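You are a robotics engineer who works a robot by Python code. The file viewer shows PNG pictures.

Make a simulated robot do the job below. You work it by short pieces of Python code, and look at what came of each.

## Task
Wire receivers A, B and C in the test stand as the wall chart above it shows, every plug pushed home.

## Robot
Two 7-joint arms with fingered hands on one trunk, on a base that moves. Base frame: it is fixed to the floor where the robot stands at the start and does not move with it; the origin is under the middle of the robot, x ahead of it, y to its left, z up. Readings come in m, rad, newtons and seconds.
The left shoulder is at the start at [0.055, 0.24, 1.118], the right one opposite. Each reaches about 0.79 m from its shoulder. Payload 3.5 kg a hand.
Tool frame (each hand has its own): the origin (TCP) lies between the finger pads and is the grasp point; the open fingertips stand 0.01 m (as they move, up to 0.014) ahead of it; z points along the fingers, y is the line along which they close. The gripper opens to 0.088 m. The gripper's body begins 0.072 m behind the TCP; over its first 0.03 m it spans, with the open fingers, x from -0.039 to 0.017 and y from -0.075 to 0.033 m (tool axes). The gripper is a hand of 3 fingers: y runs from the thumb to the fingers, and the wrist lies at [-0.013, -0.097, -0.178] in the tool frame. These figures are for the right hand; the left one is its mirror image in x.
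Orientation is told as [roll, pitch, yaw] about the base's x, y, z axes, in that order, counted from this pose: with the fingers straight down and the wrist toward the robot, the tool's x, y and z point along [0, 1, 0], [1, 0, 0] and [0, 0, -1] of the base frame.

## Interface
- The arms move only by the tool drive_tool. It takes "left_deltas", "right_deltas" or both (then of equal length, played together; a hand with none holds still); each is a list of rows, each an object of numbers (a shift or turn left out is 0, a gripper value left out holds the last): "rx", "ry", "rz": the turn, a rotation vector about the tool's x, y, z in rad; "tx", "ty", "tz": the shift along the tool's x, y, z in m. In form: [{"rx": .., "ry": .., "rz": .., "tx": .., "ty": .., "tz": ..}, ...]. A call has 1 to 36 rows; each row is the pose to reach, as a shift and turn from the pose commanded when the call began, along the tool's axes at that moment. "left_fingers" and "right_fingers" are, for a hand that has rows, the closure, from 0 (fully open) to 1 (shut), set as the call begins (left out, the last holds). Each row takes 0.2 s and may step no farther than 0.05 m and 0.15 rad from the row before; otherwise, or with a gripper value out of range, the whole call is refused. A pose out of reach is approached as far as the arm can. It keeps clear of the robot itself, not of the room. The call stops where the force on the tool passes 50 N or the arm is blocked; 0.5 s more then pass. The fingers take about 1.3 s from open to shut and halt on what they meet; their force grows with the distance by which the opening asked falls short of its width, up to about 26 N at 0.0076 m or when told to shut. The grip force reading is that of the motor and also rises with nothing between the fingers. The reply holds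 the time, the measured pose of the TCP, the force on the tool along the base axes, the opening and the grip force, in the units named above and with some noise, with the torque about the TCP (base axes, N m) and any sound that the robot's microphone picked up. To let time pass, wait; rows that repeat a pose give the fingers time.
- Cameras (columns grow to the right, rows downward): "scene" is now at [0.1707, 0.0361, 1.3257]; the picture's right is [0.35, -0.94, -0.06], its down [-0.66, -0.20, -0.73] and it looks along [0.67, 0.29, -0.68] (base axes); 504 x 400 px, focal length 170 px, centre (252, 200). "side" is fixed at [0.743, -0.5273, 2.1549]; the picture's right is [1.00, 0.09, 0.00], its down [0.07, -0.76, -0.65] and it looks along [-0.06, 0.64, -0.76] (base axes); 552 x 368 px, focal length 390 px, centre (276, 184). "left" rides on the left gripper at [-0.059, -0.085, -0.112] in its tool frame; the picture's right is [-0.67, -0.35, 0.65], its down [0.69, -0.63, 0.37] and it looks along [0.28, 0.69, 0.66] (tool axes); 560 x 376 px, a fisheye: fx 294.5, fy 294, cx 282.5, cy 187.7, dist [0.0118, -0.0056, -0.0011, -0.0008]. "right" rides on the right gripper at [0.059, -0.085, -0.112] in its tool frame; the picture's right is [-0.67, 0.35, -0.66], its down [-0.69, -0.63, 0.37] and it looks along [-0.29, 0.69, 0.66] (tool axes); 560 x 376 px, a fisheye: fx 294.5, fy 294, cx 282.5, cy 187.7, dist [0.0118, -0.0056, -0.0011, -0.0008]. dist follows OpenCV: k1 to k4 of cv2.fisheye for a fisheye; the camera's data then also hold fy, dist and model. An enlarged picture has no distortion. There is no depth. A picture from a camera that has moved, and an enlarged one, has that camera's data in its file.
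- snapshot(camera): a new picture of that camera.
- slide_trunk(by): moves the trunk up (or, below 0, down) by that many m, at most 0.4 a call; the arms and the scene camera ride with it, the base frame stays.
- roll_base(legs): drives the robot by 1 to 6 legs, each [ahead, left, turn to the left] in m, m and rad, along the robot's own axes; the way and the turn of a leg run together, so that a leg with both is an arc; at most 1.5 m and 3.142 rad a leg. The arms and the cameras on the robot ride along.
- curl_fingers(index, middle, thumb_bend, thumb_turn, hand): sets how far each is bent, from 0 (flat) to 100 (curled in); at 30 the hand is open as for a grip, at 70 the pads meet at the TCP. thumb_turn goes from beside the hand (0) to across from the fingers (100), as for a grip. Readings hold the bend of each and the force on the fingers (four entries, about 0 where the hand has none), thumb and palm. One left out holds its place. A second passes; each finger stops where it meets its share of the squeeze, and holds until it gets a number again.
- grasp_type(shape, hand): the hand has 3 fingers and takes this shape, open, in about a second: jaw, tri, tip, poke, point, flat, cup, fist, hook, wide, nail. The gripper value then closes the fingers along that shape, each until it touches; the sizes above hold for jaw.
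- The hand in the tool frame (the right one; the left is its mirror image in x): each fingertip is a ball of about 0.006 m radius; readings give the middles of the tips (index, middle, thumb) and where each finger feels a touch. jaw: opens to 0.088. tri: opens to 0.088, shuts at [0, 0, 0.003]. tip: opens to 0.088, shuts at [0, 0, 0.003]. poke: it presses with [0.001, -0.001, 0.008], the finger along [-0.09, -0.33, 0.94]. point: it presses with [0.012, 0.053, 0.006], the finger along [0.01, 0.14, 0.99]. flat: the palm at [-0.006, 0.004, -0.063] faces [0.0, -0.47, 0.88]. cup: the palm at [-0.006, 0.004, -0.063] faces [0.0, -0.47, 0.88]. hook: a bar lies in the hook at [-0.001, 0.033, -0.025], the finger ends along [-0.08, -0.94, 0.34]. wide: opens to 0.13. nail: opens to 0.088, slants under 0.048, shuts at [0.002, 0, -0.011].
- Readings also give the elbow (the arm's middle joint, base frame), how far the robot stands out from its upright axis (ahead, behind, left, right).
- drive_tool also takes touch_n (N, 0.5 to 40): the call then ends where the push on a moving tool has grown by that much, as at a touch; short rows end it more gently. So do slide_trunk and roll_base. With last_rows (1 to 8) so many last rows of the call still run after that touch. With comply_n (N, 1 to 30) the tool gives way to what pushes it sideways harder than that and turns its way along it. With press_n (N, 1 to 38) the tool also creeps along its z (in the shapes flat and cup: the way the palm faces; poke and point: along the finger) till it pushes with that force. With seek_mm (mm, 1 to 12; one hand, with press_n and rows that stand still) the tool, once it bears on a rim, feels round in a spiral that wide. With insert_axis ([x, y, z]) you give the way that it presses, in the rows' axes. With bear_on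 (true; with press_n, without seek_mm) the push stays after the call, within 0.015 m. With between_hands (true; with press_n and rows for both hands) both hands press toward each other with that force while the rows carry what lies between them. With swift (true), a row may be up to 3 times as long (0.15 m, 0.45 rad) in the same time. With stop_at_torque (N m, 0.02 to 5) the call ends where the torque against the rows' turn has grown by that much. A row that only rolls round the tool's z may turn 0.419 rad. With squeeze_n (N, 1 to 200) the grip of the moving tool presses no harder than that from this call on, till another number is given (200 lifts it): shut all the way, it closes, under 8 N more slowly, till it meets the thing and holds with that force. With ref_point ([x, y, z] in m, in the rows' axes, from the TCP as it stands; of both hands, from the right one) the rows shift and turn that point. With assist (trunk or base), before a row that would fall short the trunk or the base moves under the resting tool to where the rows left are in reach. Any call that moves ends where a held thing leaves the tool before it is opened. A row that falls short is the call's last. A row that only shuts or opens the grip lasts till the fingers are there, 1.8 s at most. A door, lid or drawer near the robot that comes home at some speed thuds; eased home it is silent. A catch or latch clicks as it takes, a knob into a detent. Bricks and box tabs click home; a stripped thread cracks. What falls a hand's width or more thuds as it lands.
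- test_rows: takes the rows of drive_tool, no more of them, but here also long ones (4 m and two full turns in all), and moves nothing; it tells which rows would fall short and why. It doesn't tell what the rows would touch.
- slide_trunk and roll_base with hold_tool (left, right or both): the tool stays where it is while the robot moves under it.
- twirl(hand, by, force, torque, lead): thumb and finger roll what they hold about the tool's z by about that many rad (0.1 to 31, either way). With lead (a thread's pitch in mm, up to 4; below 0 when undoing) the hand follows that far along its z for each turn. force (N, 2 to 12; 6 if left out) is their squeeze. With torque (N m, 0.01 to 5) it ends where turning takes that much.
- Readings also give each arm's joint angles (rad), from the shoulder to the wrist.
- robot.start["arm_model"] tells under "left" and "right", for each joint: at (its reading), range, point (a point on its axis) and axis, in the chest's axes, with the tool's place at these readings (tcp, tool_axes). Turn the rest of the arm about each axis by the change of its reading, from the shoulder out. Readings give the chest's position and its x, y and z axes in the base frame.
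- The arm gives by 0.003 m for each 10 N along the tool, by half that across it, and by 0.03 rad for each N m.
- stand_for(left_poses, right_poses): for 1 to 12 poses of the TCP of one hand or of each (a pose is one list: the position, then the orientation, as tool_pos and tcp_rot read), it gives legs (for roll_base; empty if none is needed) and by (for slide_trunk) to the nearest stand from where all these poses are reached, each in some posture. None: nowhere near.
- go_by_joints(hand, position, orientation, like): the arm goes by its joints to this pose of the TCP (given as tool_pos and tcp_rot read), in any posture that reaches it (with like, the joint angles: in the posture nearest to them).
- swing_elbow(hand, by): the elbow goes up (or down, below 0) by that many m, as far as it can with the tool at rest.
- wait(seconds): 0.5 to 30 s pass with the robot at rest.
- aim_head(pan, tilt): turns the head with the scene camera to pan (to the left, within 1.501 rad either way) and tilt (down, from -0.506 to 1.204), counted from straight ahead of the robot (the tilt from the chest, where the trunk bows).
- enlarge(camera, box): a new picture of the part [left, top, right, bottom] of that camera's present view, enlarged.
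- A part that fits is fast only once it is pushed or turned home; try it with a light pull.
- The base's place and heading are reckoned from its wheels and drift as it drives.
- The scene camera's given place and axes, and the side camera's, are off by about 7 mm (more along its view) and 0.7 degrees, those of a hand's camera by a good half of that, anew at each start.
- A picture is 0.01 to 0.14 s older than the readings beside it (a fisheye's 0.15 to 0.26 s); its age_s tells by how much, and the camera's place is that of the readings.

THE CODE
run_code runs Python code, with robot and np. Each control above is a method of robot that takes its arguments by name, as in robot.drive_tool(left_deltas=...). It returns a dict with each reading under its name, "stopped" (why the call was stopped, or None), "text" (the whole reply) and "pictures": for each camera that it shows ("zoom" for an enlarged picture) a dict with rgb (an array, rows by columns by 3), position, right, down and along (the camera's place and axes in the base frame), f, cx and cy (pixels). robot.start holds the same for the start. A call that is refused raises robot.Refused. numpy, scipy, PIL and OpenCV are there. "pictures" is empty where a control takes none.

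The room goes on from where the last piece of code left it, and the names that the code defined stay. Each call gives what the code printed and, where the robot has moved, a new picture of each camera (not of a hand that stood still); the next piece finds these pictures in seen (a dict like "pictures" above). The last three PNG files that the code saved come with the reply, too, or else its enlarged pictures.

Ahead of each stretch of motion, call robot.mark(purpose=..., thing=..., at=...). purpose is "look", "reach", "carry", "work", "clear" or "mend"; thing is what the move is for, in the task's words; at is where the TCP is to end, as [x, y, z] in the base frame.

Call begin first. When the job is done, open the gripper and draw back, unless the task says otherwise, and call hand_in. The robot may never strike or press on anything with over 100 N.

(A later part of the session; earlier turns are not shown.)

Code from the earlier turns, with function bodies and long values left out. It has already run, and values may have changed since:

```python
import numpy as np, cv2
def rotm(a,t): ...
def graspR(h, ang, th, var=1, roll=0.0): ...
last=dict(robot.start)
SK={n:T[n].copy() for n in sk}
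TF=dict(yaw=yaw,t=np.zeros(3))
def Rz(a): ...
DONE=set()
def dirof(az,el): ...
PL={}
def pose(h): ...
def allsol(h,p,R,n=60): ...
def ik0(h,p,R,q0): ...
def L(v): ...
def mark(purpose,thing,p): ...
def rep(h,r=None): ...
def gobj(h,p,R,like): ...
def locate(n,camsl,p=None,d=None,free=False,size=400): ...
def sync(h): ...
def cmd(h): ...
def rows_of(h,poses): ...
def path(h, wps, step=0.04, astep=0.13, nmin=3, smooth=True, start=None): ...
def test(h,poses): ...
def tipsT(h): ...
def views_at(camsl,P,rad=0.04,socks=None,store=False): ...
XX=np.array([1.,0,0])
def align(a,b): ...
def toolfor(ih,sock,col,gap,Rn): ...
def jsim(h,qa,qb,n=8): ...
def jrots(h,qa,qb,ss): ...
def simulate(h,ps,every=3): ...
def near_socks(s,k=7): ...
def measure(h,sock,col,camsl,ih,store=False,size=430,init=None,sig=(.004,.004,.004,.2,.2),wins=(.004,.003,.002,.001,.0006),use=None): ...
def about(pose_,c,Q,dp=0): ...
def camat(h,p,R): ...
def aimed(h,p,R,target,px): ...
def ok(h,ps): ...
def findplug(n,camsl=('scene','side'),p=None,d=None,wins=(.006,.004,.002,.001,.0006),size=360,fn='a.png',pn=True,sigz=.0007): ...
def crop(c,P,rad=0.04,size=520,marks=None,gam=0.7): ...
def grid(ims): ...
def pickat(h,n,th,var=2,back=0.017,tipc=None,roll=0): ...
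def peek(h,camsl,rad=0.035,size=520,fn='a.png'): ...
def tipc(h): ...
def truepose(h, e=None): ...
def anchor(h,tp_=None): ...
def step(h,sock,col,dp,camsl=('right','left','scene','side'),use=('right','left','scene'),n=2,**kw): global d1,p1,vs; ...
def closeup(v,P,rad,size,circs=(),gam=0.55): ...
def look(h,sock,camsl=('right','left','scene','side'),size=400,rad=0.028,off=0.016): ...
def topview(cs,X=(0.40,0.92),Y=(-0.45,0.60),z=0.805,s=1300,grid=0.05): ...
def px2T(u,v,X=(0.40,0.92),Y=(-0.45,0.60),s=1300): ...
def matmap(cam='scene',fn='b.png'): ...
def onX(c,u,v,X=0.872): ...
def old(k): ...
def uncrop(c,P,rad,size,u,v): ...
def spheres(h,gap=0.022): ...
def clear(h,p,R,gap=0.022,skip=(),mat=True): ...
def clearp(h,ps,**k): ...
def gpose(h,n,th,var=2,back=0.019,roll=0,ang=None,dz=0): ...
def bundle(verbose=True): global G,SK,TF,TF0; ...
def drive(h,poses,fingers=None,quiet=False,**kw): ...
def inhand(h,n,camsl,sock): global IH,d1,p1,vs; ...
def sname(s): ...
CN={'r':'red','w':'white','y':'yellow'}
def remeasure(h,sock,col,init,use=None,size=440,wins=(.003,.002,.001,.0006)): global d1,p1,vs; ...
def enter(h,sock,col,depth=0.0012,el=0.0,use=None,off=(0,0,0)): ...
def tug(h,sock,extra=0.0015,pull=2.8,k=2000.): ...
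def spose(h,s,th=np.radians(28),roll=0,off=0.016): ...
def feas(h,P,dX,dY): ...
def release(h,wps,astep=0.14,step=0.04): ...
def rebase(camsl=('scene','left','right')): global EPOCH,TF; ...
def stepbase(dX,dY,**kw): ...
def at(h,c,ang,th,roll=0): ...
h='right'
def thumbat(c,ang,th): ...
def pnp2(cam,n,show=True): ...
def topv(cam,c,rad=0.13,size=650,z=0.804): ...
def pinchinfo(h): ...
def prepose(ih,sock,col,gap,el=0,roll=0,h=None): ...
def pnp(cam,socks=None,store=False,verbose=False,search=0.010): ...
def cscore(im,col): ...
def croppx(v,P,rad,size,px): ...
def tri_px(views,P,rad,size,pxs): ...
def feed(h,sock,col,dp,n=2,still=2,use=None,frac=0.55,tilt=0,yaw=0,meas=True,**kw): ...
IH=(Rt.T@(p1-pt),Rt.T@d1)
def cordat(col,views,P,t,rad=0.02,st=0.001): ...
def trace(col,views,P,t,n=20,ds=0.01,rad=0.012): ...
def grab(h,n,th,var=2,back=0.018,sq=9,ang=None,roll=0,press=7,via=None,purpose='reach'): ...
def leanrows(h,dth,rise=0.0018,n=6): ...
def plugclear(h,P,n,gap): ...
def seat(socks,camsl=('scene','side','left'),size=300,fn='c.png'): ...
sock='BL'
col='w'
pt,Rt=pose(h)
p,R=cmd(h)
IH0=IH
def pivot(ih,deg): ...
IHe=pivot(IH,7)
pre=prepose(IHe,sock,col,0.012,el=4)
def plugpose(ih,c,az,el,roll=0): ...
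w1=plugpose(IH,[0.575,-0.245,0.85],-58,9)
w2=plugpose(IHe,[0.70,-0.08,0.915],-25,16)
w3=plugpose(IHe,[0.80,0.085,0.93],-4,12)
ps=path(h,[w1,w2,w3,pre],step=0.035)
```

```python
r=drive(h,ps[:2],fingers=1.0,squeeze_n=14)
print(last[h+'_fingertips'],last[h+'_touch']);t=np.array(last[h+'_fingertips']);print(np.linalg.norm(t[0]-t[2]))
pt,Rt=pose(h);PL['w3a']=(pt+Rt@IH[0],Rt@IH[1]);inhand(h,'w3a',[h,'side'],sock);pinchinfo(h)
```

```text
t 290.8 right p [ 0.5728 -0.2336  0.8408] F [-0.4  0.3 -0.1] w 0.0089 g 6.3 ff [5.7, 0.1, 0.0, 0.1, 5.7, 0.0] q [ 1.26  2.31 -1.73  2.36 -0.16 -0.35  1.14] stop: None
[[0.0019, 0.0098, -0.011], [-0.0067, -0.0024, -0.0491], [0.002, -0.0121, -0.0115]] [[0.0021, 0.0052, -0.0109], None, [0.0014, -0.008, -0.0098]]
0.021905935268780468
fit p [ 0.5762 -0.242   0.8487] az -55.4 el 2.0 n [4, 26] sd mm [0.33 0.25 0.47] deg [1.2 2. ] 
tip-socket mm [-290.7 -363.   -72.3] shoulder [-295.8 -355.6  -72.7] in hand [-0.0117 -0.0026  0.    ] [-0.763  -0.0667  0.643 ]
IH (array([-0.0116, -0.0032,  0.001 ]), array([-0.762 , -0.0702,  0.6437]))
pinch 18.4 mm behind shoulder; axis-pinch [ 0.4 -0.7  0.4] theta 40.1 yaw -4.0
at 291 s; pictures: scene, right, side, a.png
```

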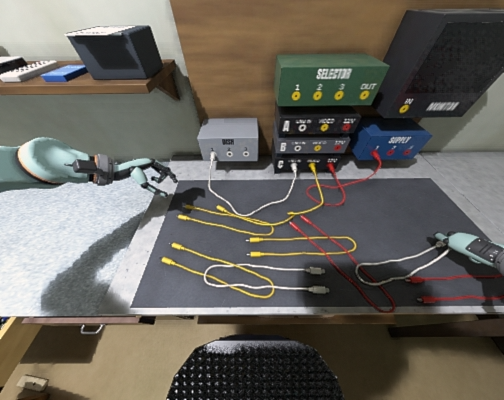

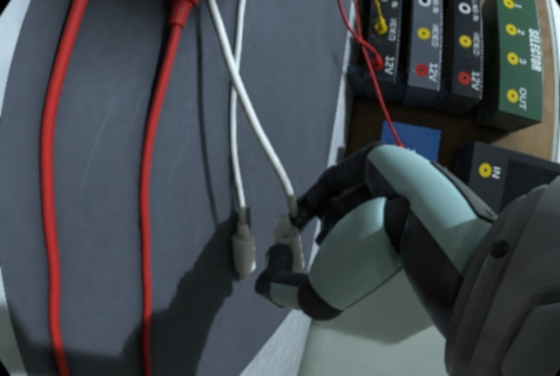

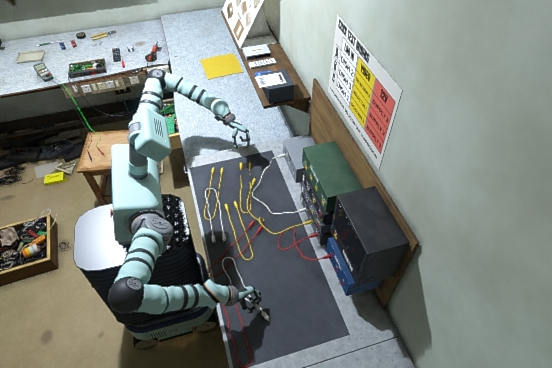

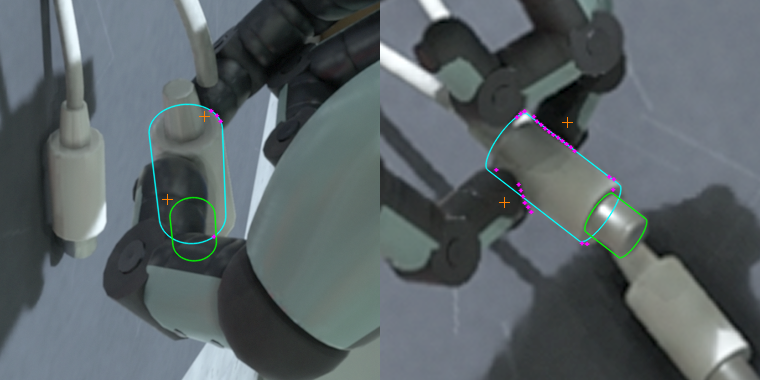

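```python
IH=IH0
ps=path(h,[w2,w3,pre],step=0.035);ps+=[ps[-1]];assert ok(h,ps)
r=drive(h,ps)
print(last[h+'_fingertips'],last[h+'_touch'])
p1,d1,vs=measure(h,sock,col,[h,'left','scene','side'],IHe,use=[h,'left','scene'])
```

```text
t 295.6 right p [0.8401 0.1132 0.9105] F [0.3 0.2 0.2] w 0.0076 g 6.2 ff [5.7, 0.0, 0.0, 0.0, 5.8, 0.1] q [ 1.38  0.94 -0.75  1.43  2.03 -1.3  -0.86] stop: None
[[0.0031, 0.0094, -0.0106], [-0.0066, -0.0011, -0.0506], [0.0028, -0.0118, -0.0109]] [[0.0026, 0.0058, -0.0099], None, [0.0026, -0.0084, -0.0106]]
fit p [0.8532 0.1163 0.9201] az 7.1 el -0.9 n [22, 34, 29] sd mm [0.13 0.21 0.11] deg [0.7 0.4] 
tip-socket mm [-9.8  3.8 -1.4] shoulder [-18.8   2.7  -1.2] in hand [-0.0164  0.0014 -0.0017] [-0.8577  0.0062  0.5141]
at 296 s; pictures: scene, right, side, a.png
```

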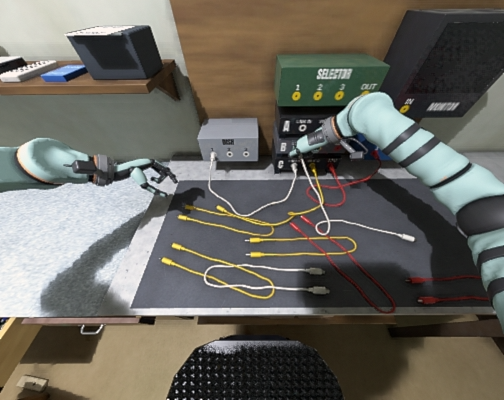

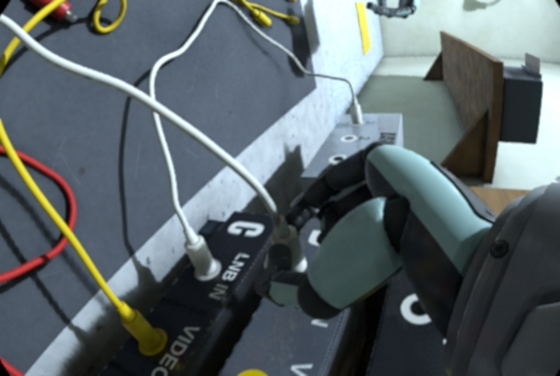

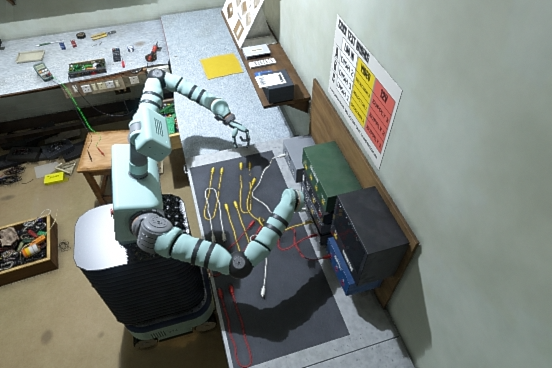

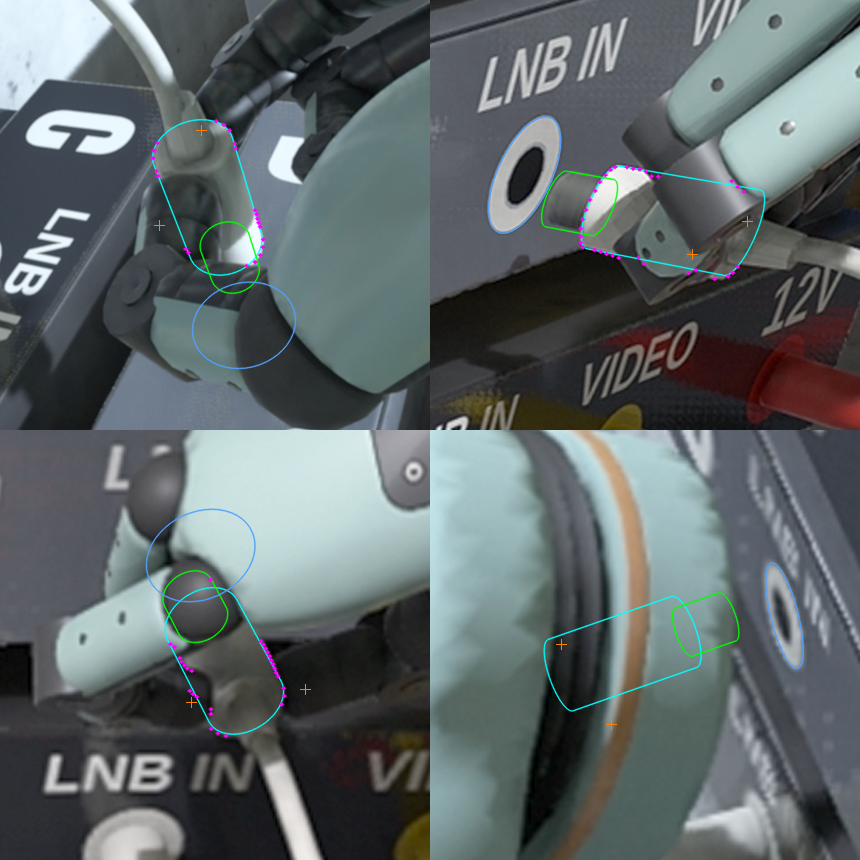

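```python
enter(h,sock,col,depth=0.0012,el=1.0)
```

```text
clearance 12.0 mm midPIP-rec row 0/1
t 297.4 right p [0.8501 0.113  0.9128] F [-2.6  0.1 -0.8] w 0.0076 g 6.4 ff [5.9, 0.0, 0.0, 0.0, 5.9, 0.1] q [ 1.38  0.95 -0.77  1.47  1.88 -1.21 -0.73] stop: None
[[0.0031, 0.0094, -0.0106], [-0.0066, -0.0011, -0.0506], [0.0037, -0.0121, -0.0117]] [[0.0027, 0.0059, -0.0101], None, [0.0021, -0.0082, -0.0102]]
fit p [0.8631 0.1122 0.9215] az -2.2 el 1.4 n [23, 30, 30] sd mm [0.12 0.18 0.15] deg [0.6 0.5] 
tip-socket mm [ 0.1 -1.8  0.3] shoulder [-8.9 -1.4  0.1] in hand [-0.0156 -0.0008 -0.0004] [-0.8598 -0.0318  0.5097]
at 298 s; pictures: scene, right, side, a.png
```

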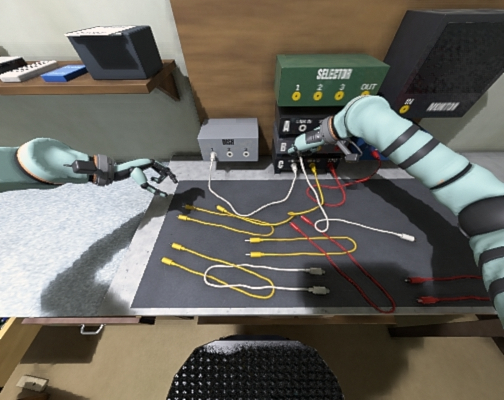

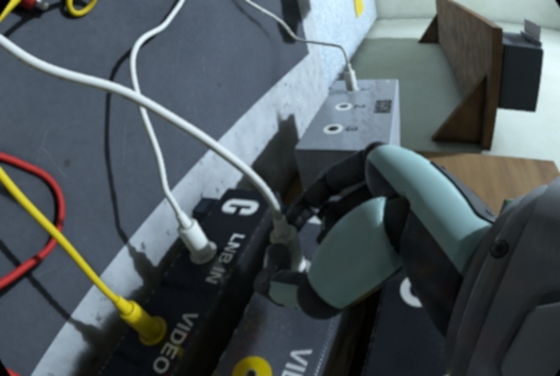

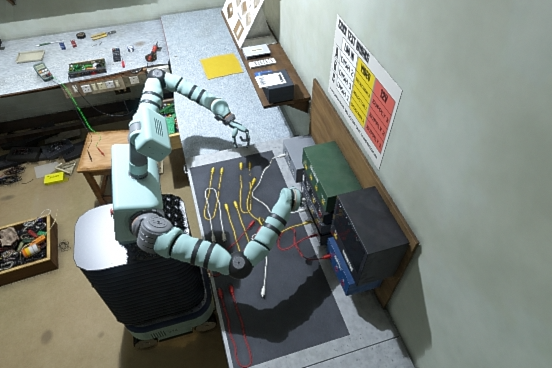

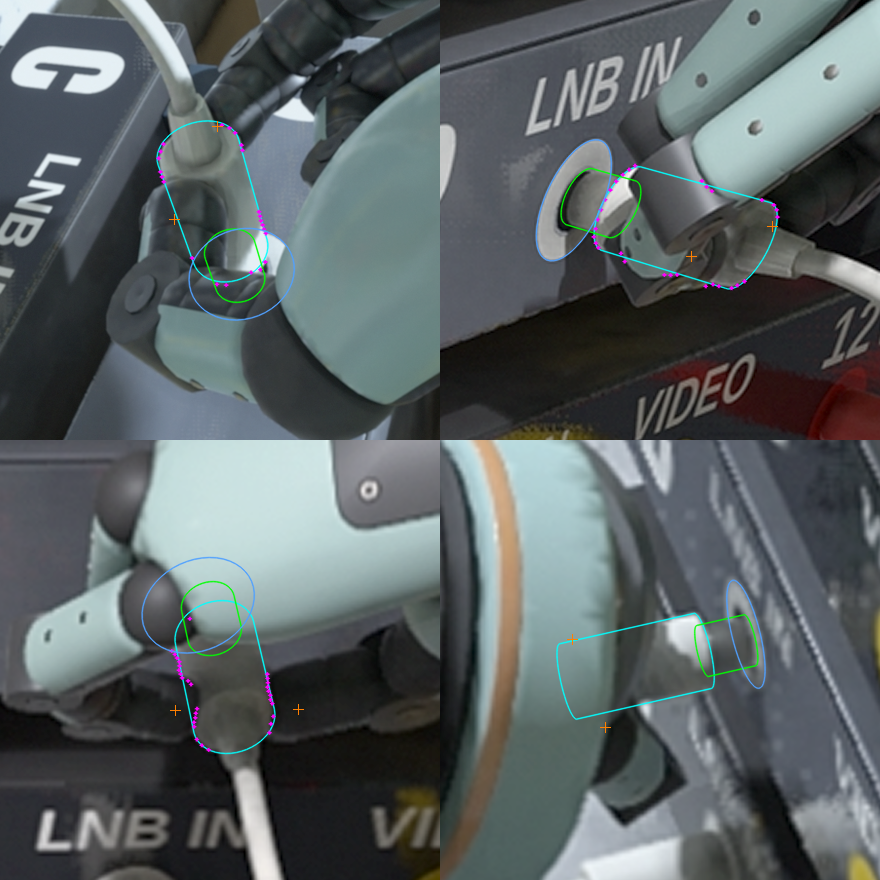

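```python
r=feed(h,sock,col,[0.0006,0.0017,-0.0002],n=2,yaw=1.5,frac=2.0)
```

```text
clear (np.float64(0.01896812002065585), 'midPIP', 'rec')
t 298.7 right p [0.8527 0.1144 0.9117] F [-1.2 -0.2 -0.1] w 0.0076 g 6.5 ff [5.9, 0.0, 0.0, 0.1, 6.0, 0.0] q [ 1.38  0.94 -0.76  1.46  1.91 -1.22 -0.77] stop: None
[[0.0031, 0.0094, -0.0106], [-0.0066, -0.0011, -0.0506], [0.0037, -0.0121, -0.0117]] [[0.0032, 0.0062, -0.0106], None, [0.0017, -0.0078, -0.0098]]
fit p [0.8633 0.114  0.9213] az -0.8 el 0.5 n [21, 31, 27] sd mm [0.13 0.21 0.13] deg [0.7 0.5] 
tip-socket mm [0.3 0.3 0.1] shoulder [-8.7  0.4 -0. ] in hand [-0.0141 -0.0007 -0.0025] [-0.8512 -0.0341  0.5238]
at 299 s; pictures: scene, side, a.png
```

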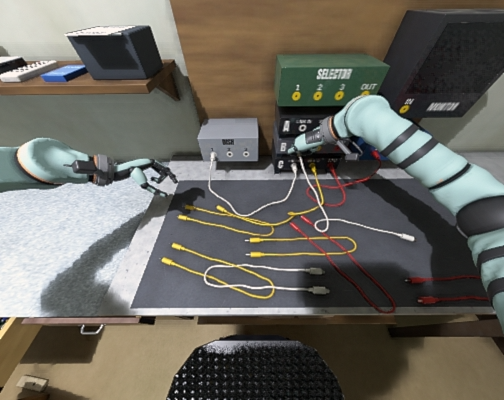

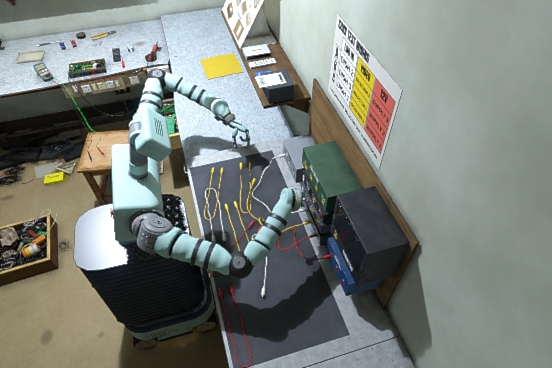

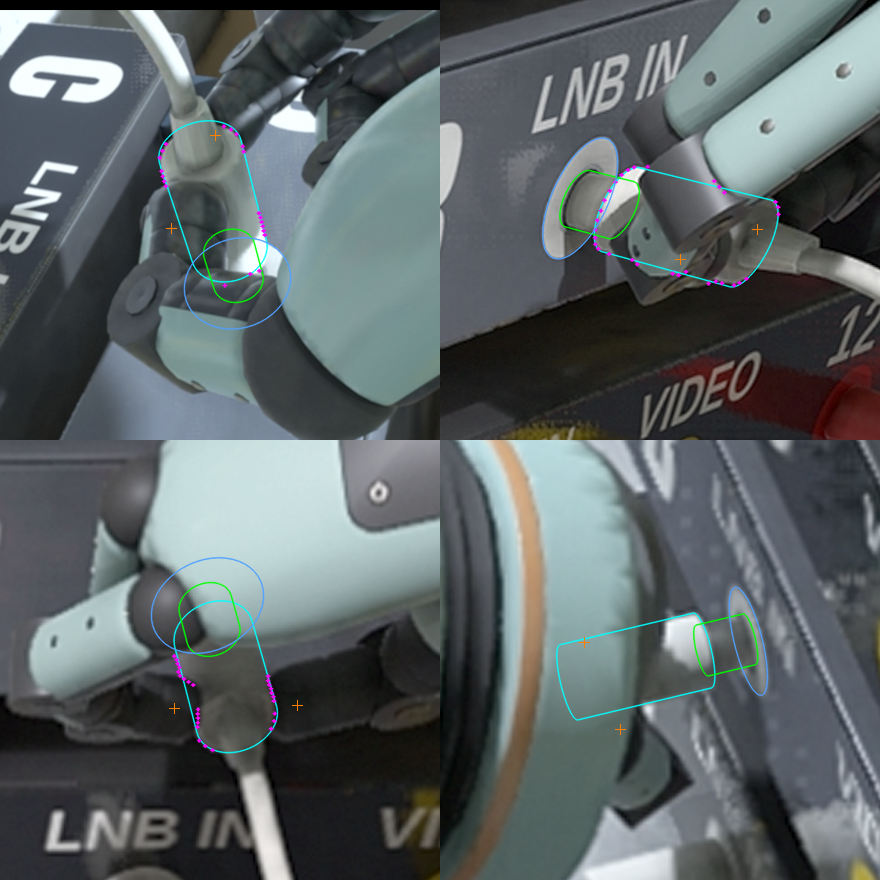

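```python
r=feed(h,sock,col,[0.004,-0.0002,0],n=3)
```

```text
clear (np.float64(0.014968120020655958), 'midPIP', 'rec')
t 299.8 right p [0.8537 0.1163 0.9123] F [-4.3  0.6 -1.2] w 0.0086 g 14.0 ff [11.7, 0.0, 0.0, 0.1, 12.2, 0.0] q [ 1.38  0.93 -0.76  1.43  1.91 -1.22 -0.78] stop: None
[[0.0022, 0.0092, -0.0113], [-0.0066, -0.0011, -0.0506], [0.0029, -0.0121, -0.0124]] [[0.0015, 0.0051, -0.0094], None, [0.002, -0.0081, -0.0089]]
fit p [0.8643 0.1143 0.9219] az 0.2 el -1.2 n [18, 21, 29] sd mm [0.2  0.15 0.14] deg [0.5 0.5] 
tip-socket mm [1.3 0.7 0.4] shoulder [-7.7  0.7  0.6] in hand [-0.014  -0.0023 -0.0025] [-0.8353 -0.0184  0.5495]
at 300 s; pictures: scene, right, side, a.png
```

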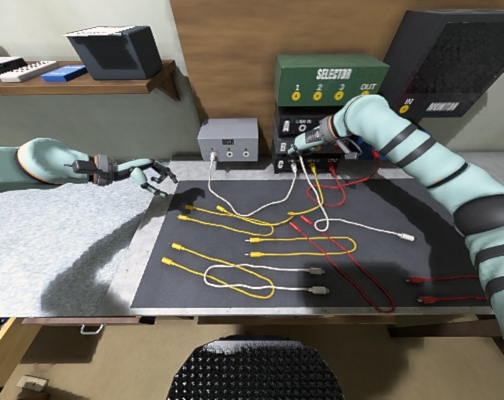

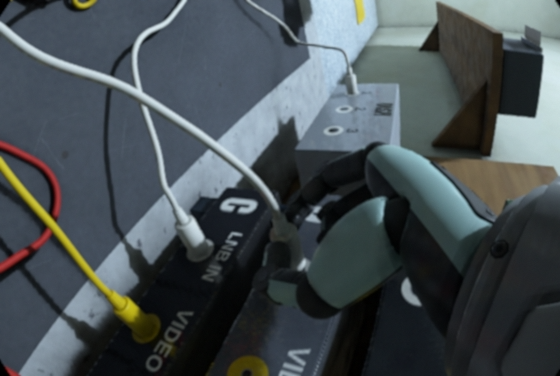

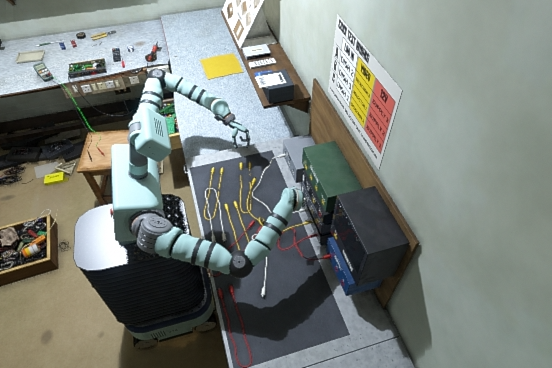

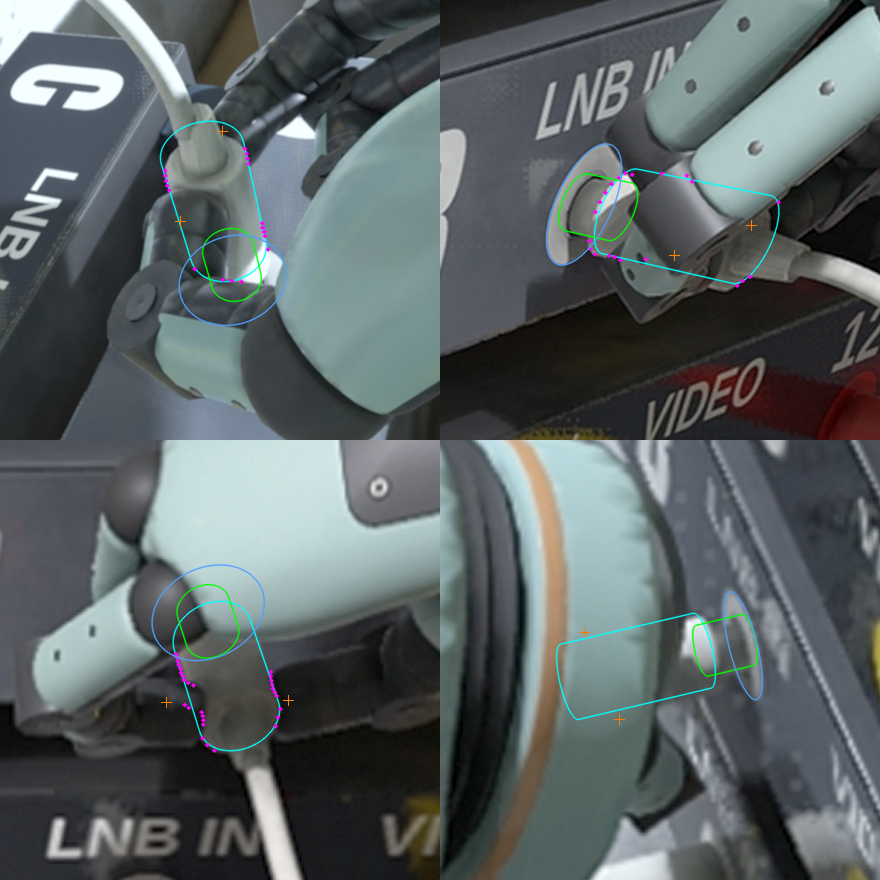

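```python
r=feed(h,sock,col,[0.005,-0.0004,-0.0008],n=3,tilt=1.0)
```

```text
clear (np.float64(0.010065981189984204), 'thDIP', 'rec')
t 301.2 right p [0.8567 0.1143 0.9112] F [-9.3 -2.  -1.7] w 0.0079 g 13.5 ff [12.2, 0.0, 0.1, 0.0, 13.2, 0.0] q [ 1.38  0.93 -0.76  1.42  1.9  -1.21 -0.8 ] stop: None
[[0.0047, 0.009, -0.0096], [-0.0066, -0.0011, -0.0506], [0.0037, -0.0126, -0.0119]] [[0.004, 0.0046, -0.0098], None, [0.0027, -0.0077, -0.0093]]
fit p [0.8671 0.1136 0.9208] az 1.6 el 2.5 n [24, 27, 29] sd mm [0.11 0.16 0.14] deg [0.5 0.5] 
tip-socket mm [ 4.1  0.3 -0.1] shoulder [-4.9  0.  -0.5] in hand [-0.014  -0.001  -0.0024] [-0.8618  0.0057  0.5072]
at 301 s; pictures: scene, side, a.png
```

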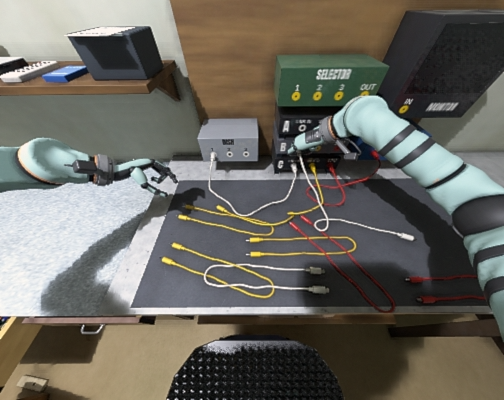

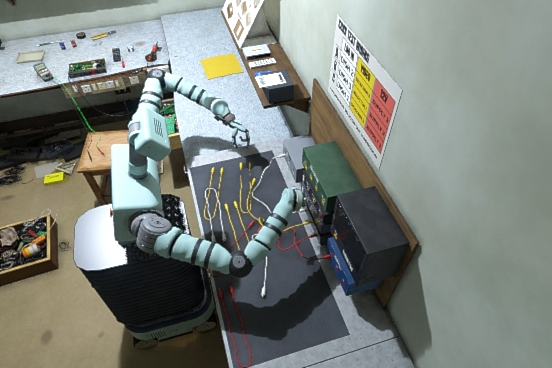

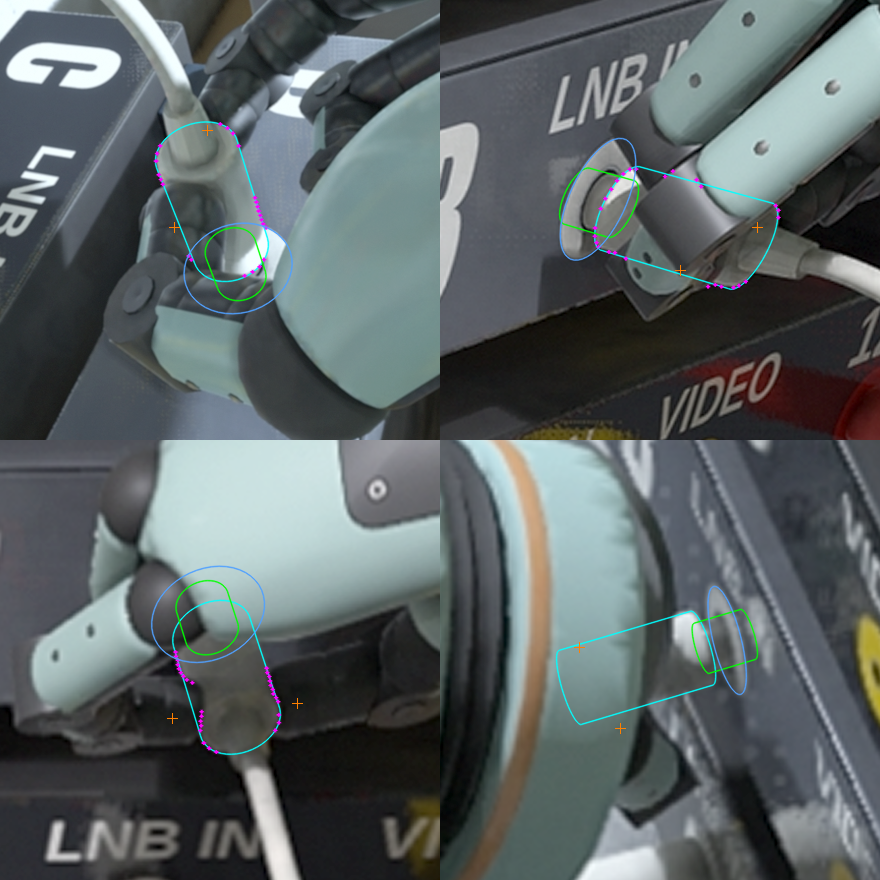

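```python
r=feed(h,sock,col,[0.0075,0.0003,0.0004],n=4,fingers=1.0,squeeze_n=22,frac=0.66)
```

```text
clear (np.float64(0.0025659811899843635), 'thDIP', 'rec')
t 302.5 right p [0.8636 0.1159 0.9108] F [-13.6   2.1  -3.6] w 0.008 g 22.2 ff [23.1, 0.0, 0.1, 0.0, 22.4, 0.0] q [ 1.39  0.91 -0.76  1.38  1.91 -1.22 -0.83] stop: None
  >> heard: snap
[[0.0034, 0.0096, -0.0108], [-0.0066, -0.0011, -0.0506], [0.006, -0.0115, -0.0114]] [[0.001, 0.0056, -0.0084], None, [0.0052, -0.0069, -0.0114]]
fit p [0.8715 0.1137 0.9213] az -5.0 el 1.2 n [30, 23, 44] sd mm [0.15 0.19 0.22] deg [0.6 0.7] 
tip-socket mm [ 8.5 -0.7  0.1] shoulder [-0.5  0.1 -0. ] in hand [-0.0123 -0.0026 -0.0045] [-0.8442 -0.1155  0.5234]
at 303 s; pictures: scene, right, side, a.png
```

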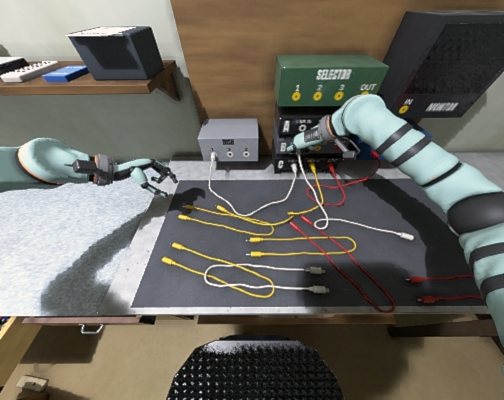

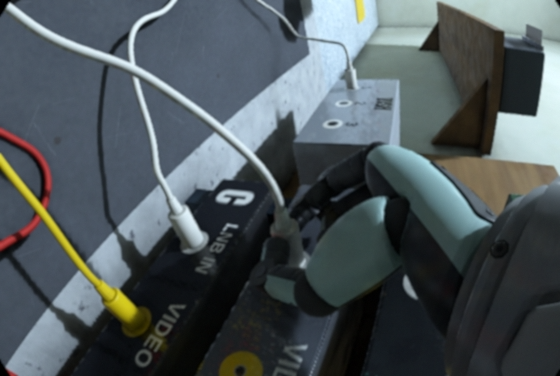

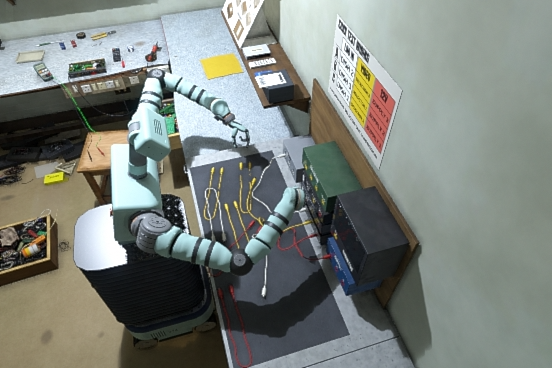

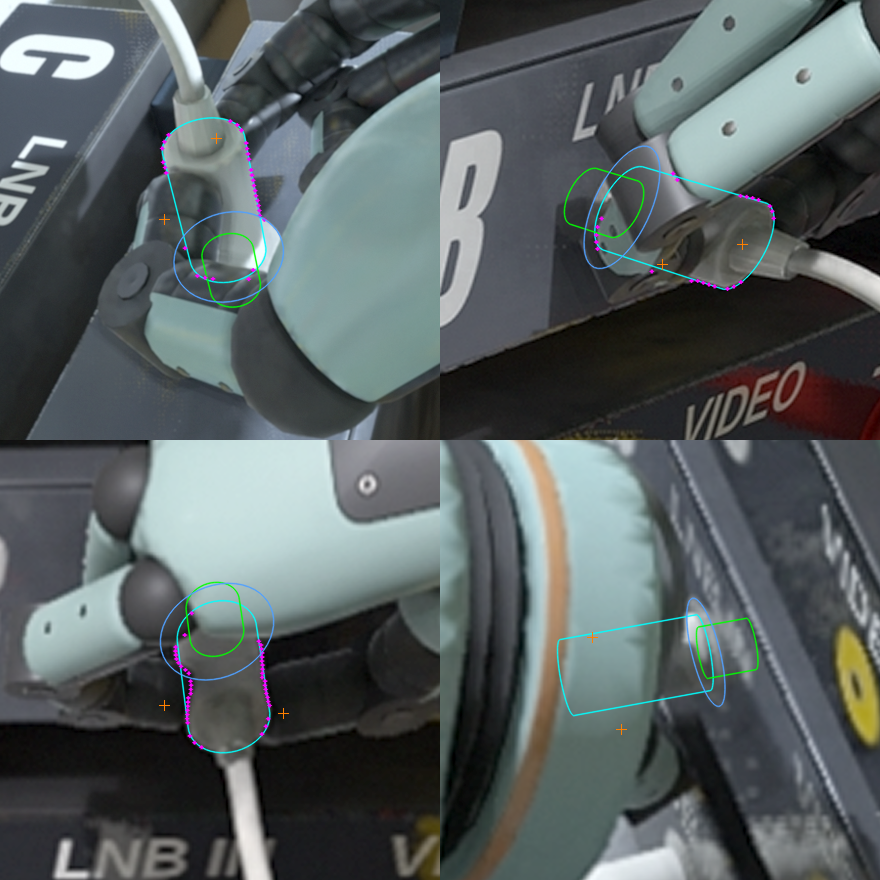

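```python
p,R=cmd(h);F=-(Rz(TF['yaw']).T@np.array(last[h+'_contact_force']))[0];b=(F+2.8)/2000
ps=[(p+np.array([-b,-0.0012,0])*s,R) for s in (0.4,0.8,1,1,1)]
r=drive(h,ps);print((Rz(TF['yaw']).T@np.array(last[h+'_contact_force'])))
remeasure(h,sock,col,(SK[sock],XX),size=330)
m=matmap('scene')
```

```text
t 303.6 right p [0.8596 0.1134 0.9111] F [ 1.8  2.1 -1.7] w 0.0067 g 21.7 ff [19.3, 0.0, 0.0, 0.1, 20.3, 0.1] q [ 1.38  0.93 -0.75  1.42  1.9  -1.22 -0.81] stop: None
[ 1.769   2.0665 -1.7   ]
fit p [0.8716 0.1137 0.9216] az 0.1 el 1.1 n [22, 21, 33] sd mm [0.15 0.22 0.19] deg [0.7 0.6] 
tip-socket mm [8.6 0.1 0.4] shoulder [-0.4  0.1  0.3] in hand [-0.0157 -0.0001 -0.0023] [-0.8498 -0.0228  0.5267]
at 304 s; pictures: scene, right, side, a.png, b.png
```

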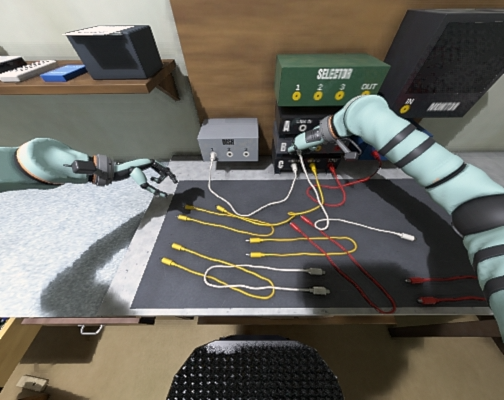

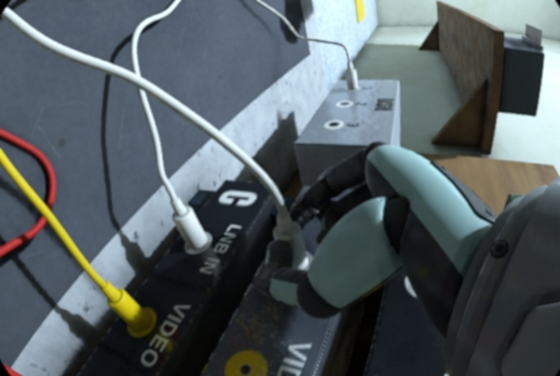

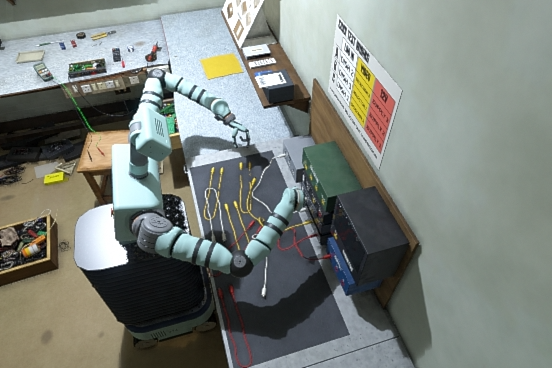

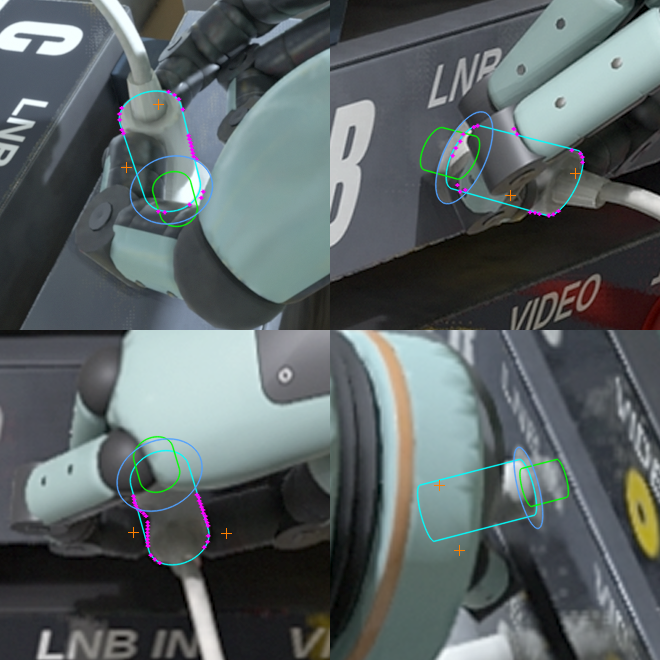

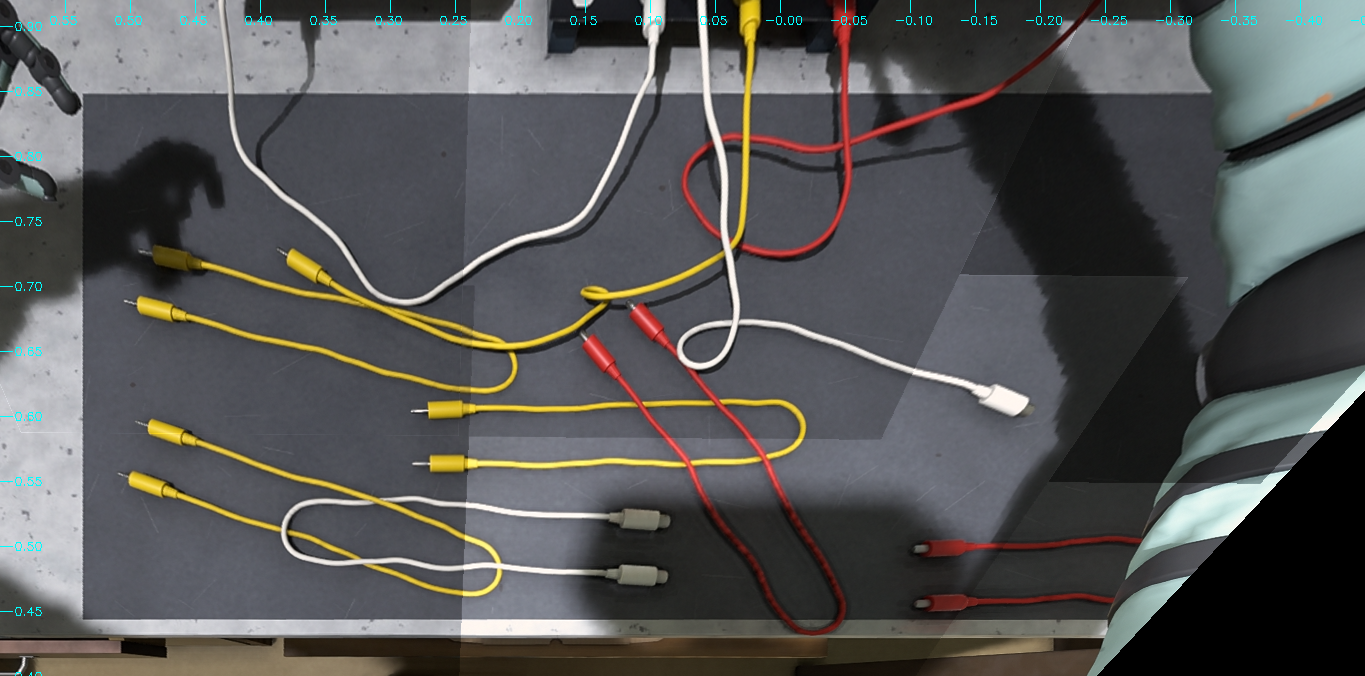

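```python
DONE.add('BL')
findplug('w3b',('scene','side'),p=[0.607,-0.185],d=dirof(np.radians(-108),0))
TH=np.radians(35)
pg,Rg=gpose(h,'w3b',TH,2,0.0185)
hov=(pg+[0,0,0.02],Rg)
mid=at(h,[0.72,-0.03,0.95],np.radians(-45),TH)
ps=release(h,[mid,(pg+[0.01,0.02,0.06],Rg),hov]);print(len(ps));clearp(h,ps[2:],gap=0.02,skip=('BL',));print(ok(h,ps+[(pg,Rg)]));simulate(h,ps)
```

```text
fit p [ 0.6057 -0.1797  0.8088] az -112.3 el -0.2 n [58, 48] sd mm [0.11 0.11 0.15] deg [0.5 0.5] 
20
clearance 18.9 mm thDIP-rec row 0/18
True
    [0.86  0.113 0.912] [ 1.38  0.92 -0.76  1.41  1.9  -1.21 -0.81] 0.0 [ 0.54 -0.14  1.  ]
    [0.834 0.099 0.942] [ 1.39  1.04 -0.76  1.58  1.86 -1.21 -0.61] 0.0 [ 0.53 -0.16  1.02]
    [0.774 0.025 0.942] [ 1.27  1.36 -0.76  1.99  1.53 -1.14  0.01] 0.0 [ 0.46 -0.23  1.05]
    [ 0.719 -0.042  0.937] [ 1.18  1.6  -0.76  2.25  1.34 -1.29  0.6 ] 0.0 [ 0.4  -0.26  1.08]
    [ 0.683 -0.081  0.908] [ 1.16  1.61 -0.83  2.36  1.29 -1.66  1.16] 0.0 [ 0.4  -0.26  1.08]
    [ 0.647 -0.121  0.88 ] [ 1.15  1.59 -0.93  2.37  1.43 -2.05  1.68] 0.0 [ 0.4  -0.26  1.07]
    [ 0.614 -0.162  0.834] [ 1.07  1.6  -1.03  2.33  1.47 -2.18  2.01] 0.0 [ 0.39 -0.26  1.07]
    [ 0.61  -0.17   0.819] [ 1.02  1.61 -1.04  2.32  1.39 -2.12  1.99] 0.0 [ 0.39 -0.26  1.06]
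min margin 0.14
at 304 s; pictures: scene, side, a.png
```

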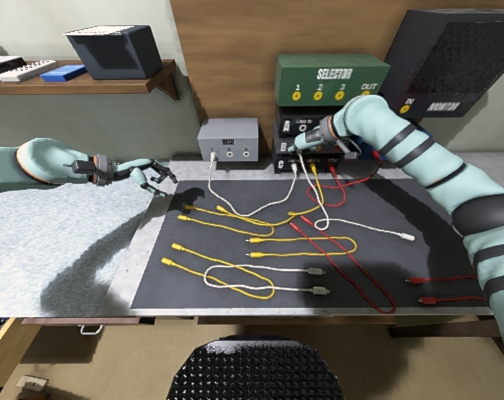

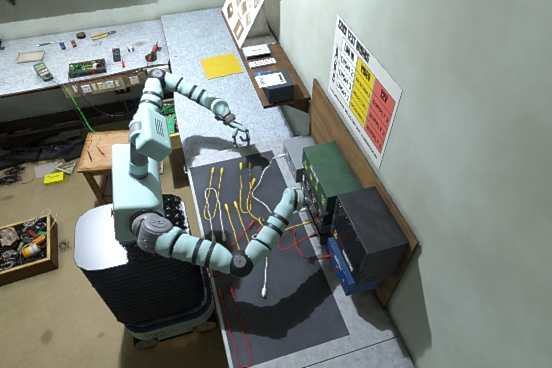

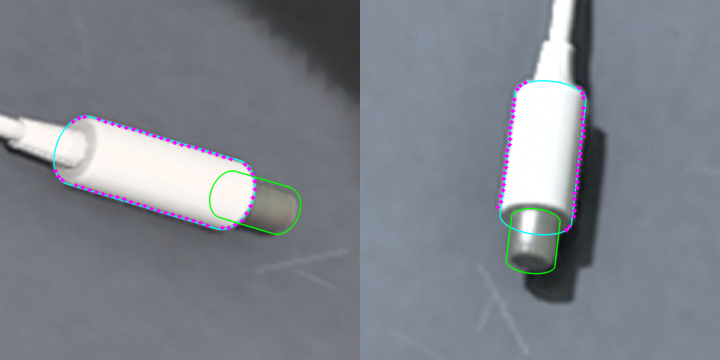

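```python
def letgo(h,wps,sock,thing,pg,fingers=0.74,k=4,col=None):
    ps=release(h,wps);clearp(h,ps[2:],gap=0.02,skip=(sock,));assert ok(h,ps)
    mark('clear',CN[col or globals()['col']]+' lead plug in '+sname(sock),ps[k-1][0])
    drive(h,ps[:k],fingers=fingers,squeeze_n=200)
    mark('reach',thing,pg)
    ps2=path(h,wps,astep=0.14)+[wps[-1]]*2;assert ok(h,ps2)
    return drive(h,ps2)
ang=np.radians(-109)
pg,Rg=gpose(h,'w3b',TH,2,0.0185,0,ang);hov=(pg+[0,0,0.02],Rg)
r=letgo(h,[mid,(pg+[0.01,0.02,0.06],Rg),hov],'BL','white lead plug',pg)
im=findplug('w3b',(h,'scene','side'));tp_=truepose(h);print(tp_[0]-pose(h)[0],tp_[0]-cmd(h)[0])
```

```text
clearance 18.7 mm thDIP-rec row 0/18
t 305.9 right p [0.8344 0.1012 0.9406] F [-0.1 -0.4  0.6] w 0.0232 g 0.1 ff [0.1, 0.1, 0.1, 0.1, 0.0, 0.0] q [ 1.39  1.04 -0.75  1.59  1.86 -1.22 -0.62] stop: None
t 310.2 right p [ 0.6104 -0.1686  0.8186] F [-1.3 -0.1 -0.3] w 0.0232 g 0.0 ff [0.1, 0.0, 0.1, 0.0, 0.0, 0.0] q [ 0.95  1.63 -0.98  2.35  1.32 -2.05  1.91] stop: None
fit p [ 0.6055 -0.1796  0.8084] az -112.5 el -0.2 n [51, 4, 50] sd mm [0.14 0.18 0.12] deg [0.5 0.4] 
[-0.002  -0.0018  0.0003] [-0.0024 -0.0006  0.0003]
at 310 s; pictures: scene, right, side, a.png
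```

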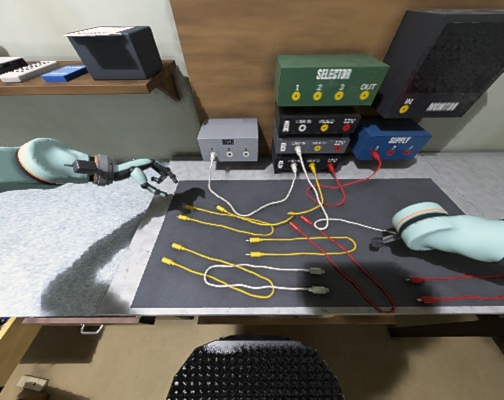

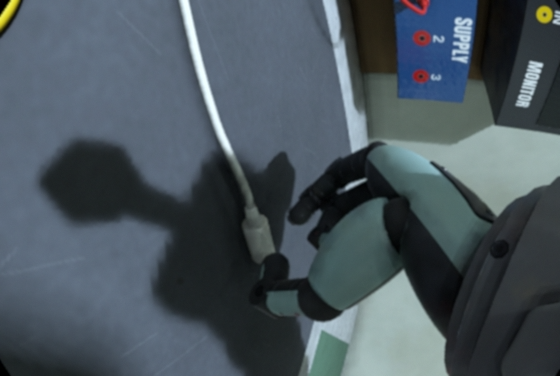

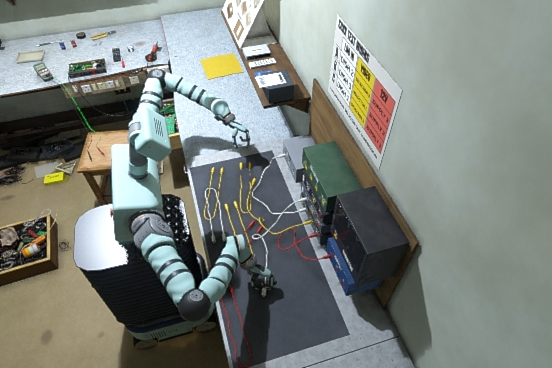

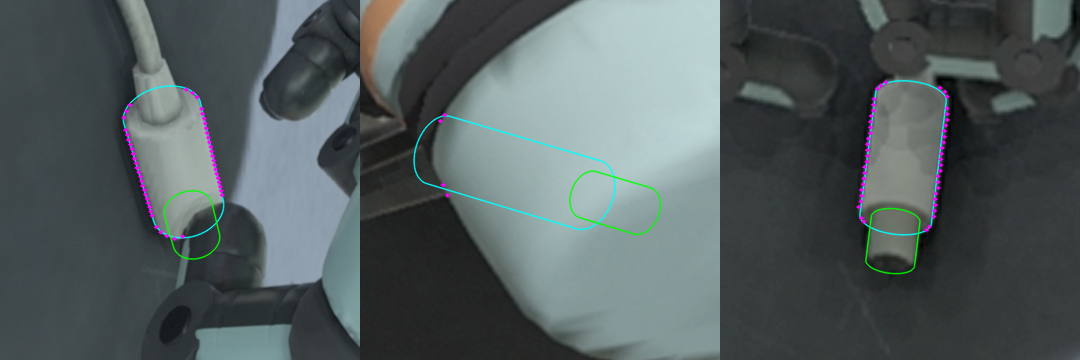

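```python
anchor(h,tp_);sock='D3'
sep=grab(h,'w3b',TH,back=0.0185,ang=np.radians(-110),sq=6,press=3)
inhand(h,'w3b',[h,'side'],sock);pinchinfo(h)
seat(['BL'])
```

```text
t 312.0 right p [ 0.6126 -0.1687  0.7994] F [ 0.4 -1.9  1.6] w 0.0231 g 0.1 ff [1.3, 0.1, 0.1, 0.1, 0.8, 0.0] q [ 0.93  1.57 -1.01  2.31  1.29 -2.08  1.95] stop: stopped in row 4 (right hand): the force on the tool changed by as much as was asked; the commanded pose now lies on the row's line, as far along as the tool got
t 313.6 right p [ 0.6125 -0.1684  0.7995] F [-0.1  0.5  1.1] w 0.0102 g 3.2 ff [4.0, 0.1, 0.0, 0.0, 3.1, 0.0] q [ 0.93  1.57 -1.01  2.31  1.29 -2.08  1.95] stop: None
[[ 0.0029  0.0091 -0.0108]
 [ 0.0018 -0.0137 -0.0127]] [[0.0036, 0.0058, -0.0094], None, [0.0028, -0.0094, -0.0105]]
tip separation 22.9
fit p [ 0.6052 -0.1785  0.8123] az -111.0 el 7.6 n [24, 49] sd mm [0.17 0.24 0.28] deg [0.7 0.9] 
tip-socket mm [-270.  -470.5  -87.9] shoulder [-266.8 -462.2  -89.1] in hand [-0.0173 -0.0034 -0.0034] [-0.8844 -0.014   0.4666]
IH (array([-0.0149, -0.003 , -0.004 ]), array([-0.8847, -0.0162,  0.4659]))
pinch 18.9 mm behind shoulder; axis-pinch [-0.5 -0.4 -1. ] theta 27.8 yaw -0.9
BL shoulder-face mm [-0.8 -0.1  0. ] [52, 42, 58]
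at 314 s; pictures: scene, right, side, a.png, c.png
```

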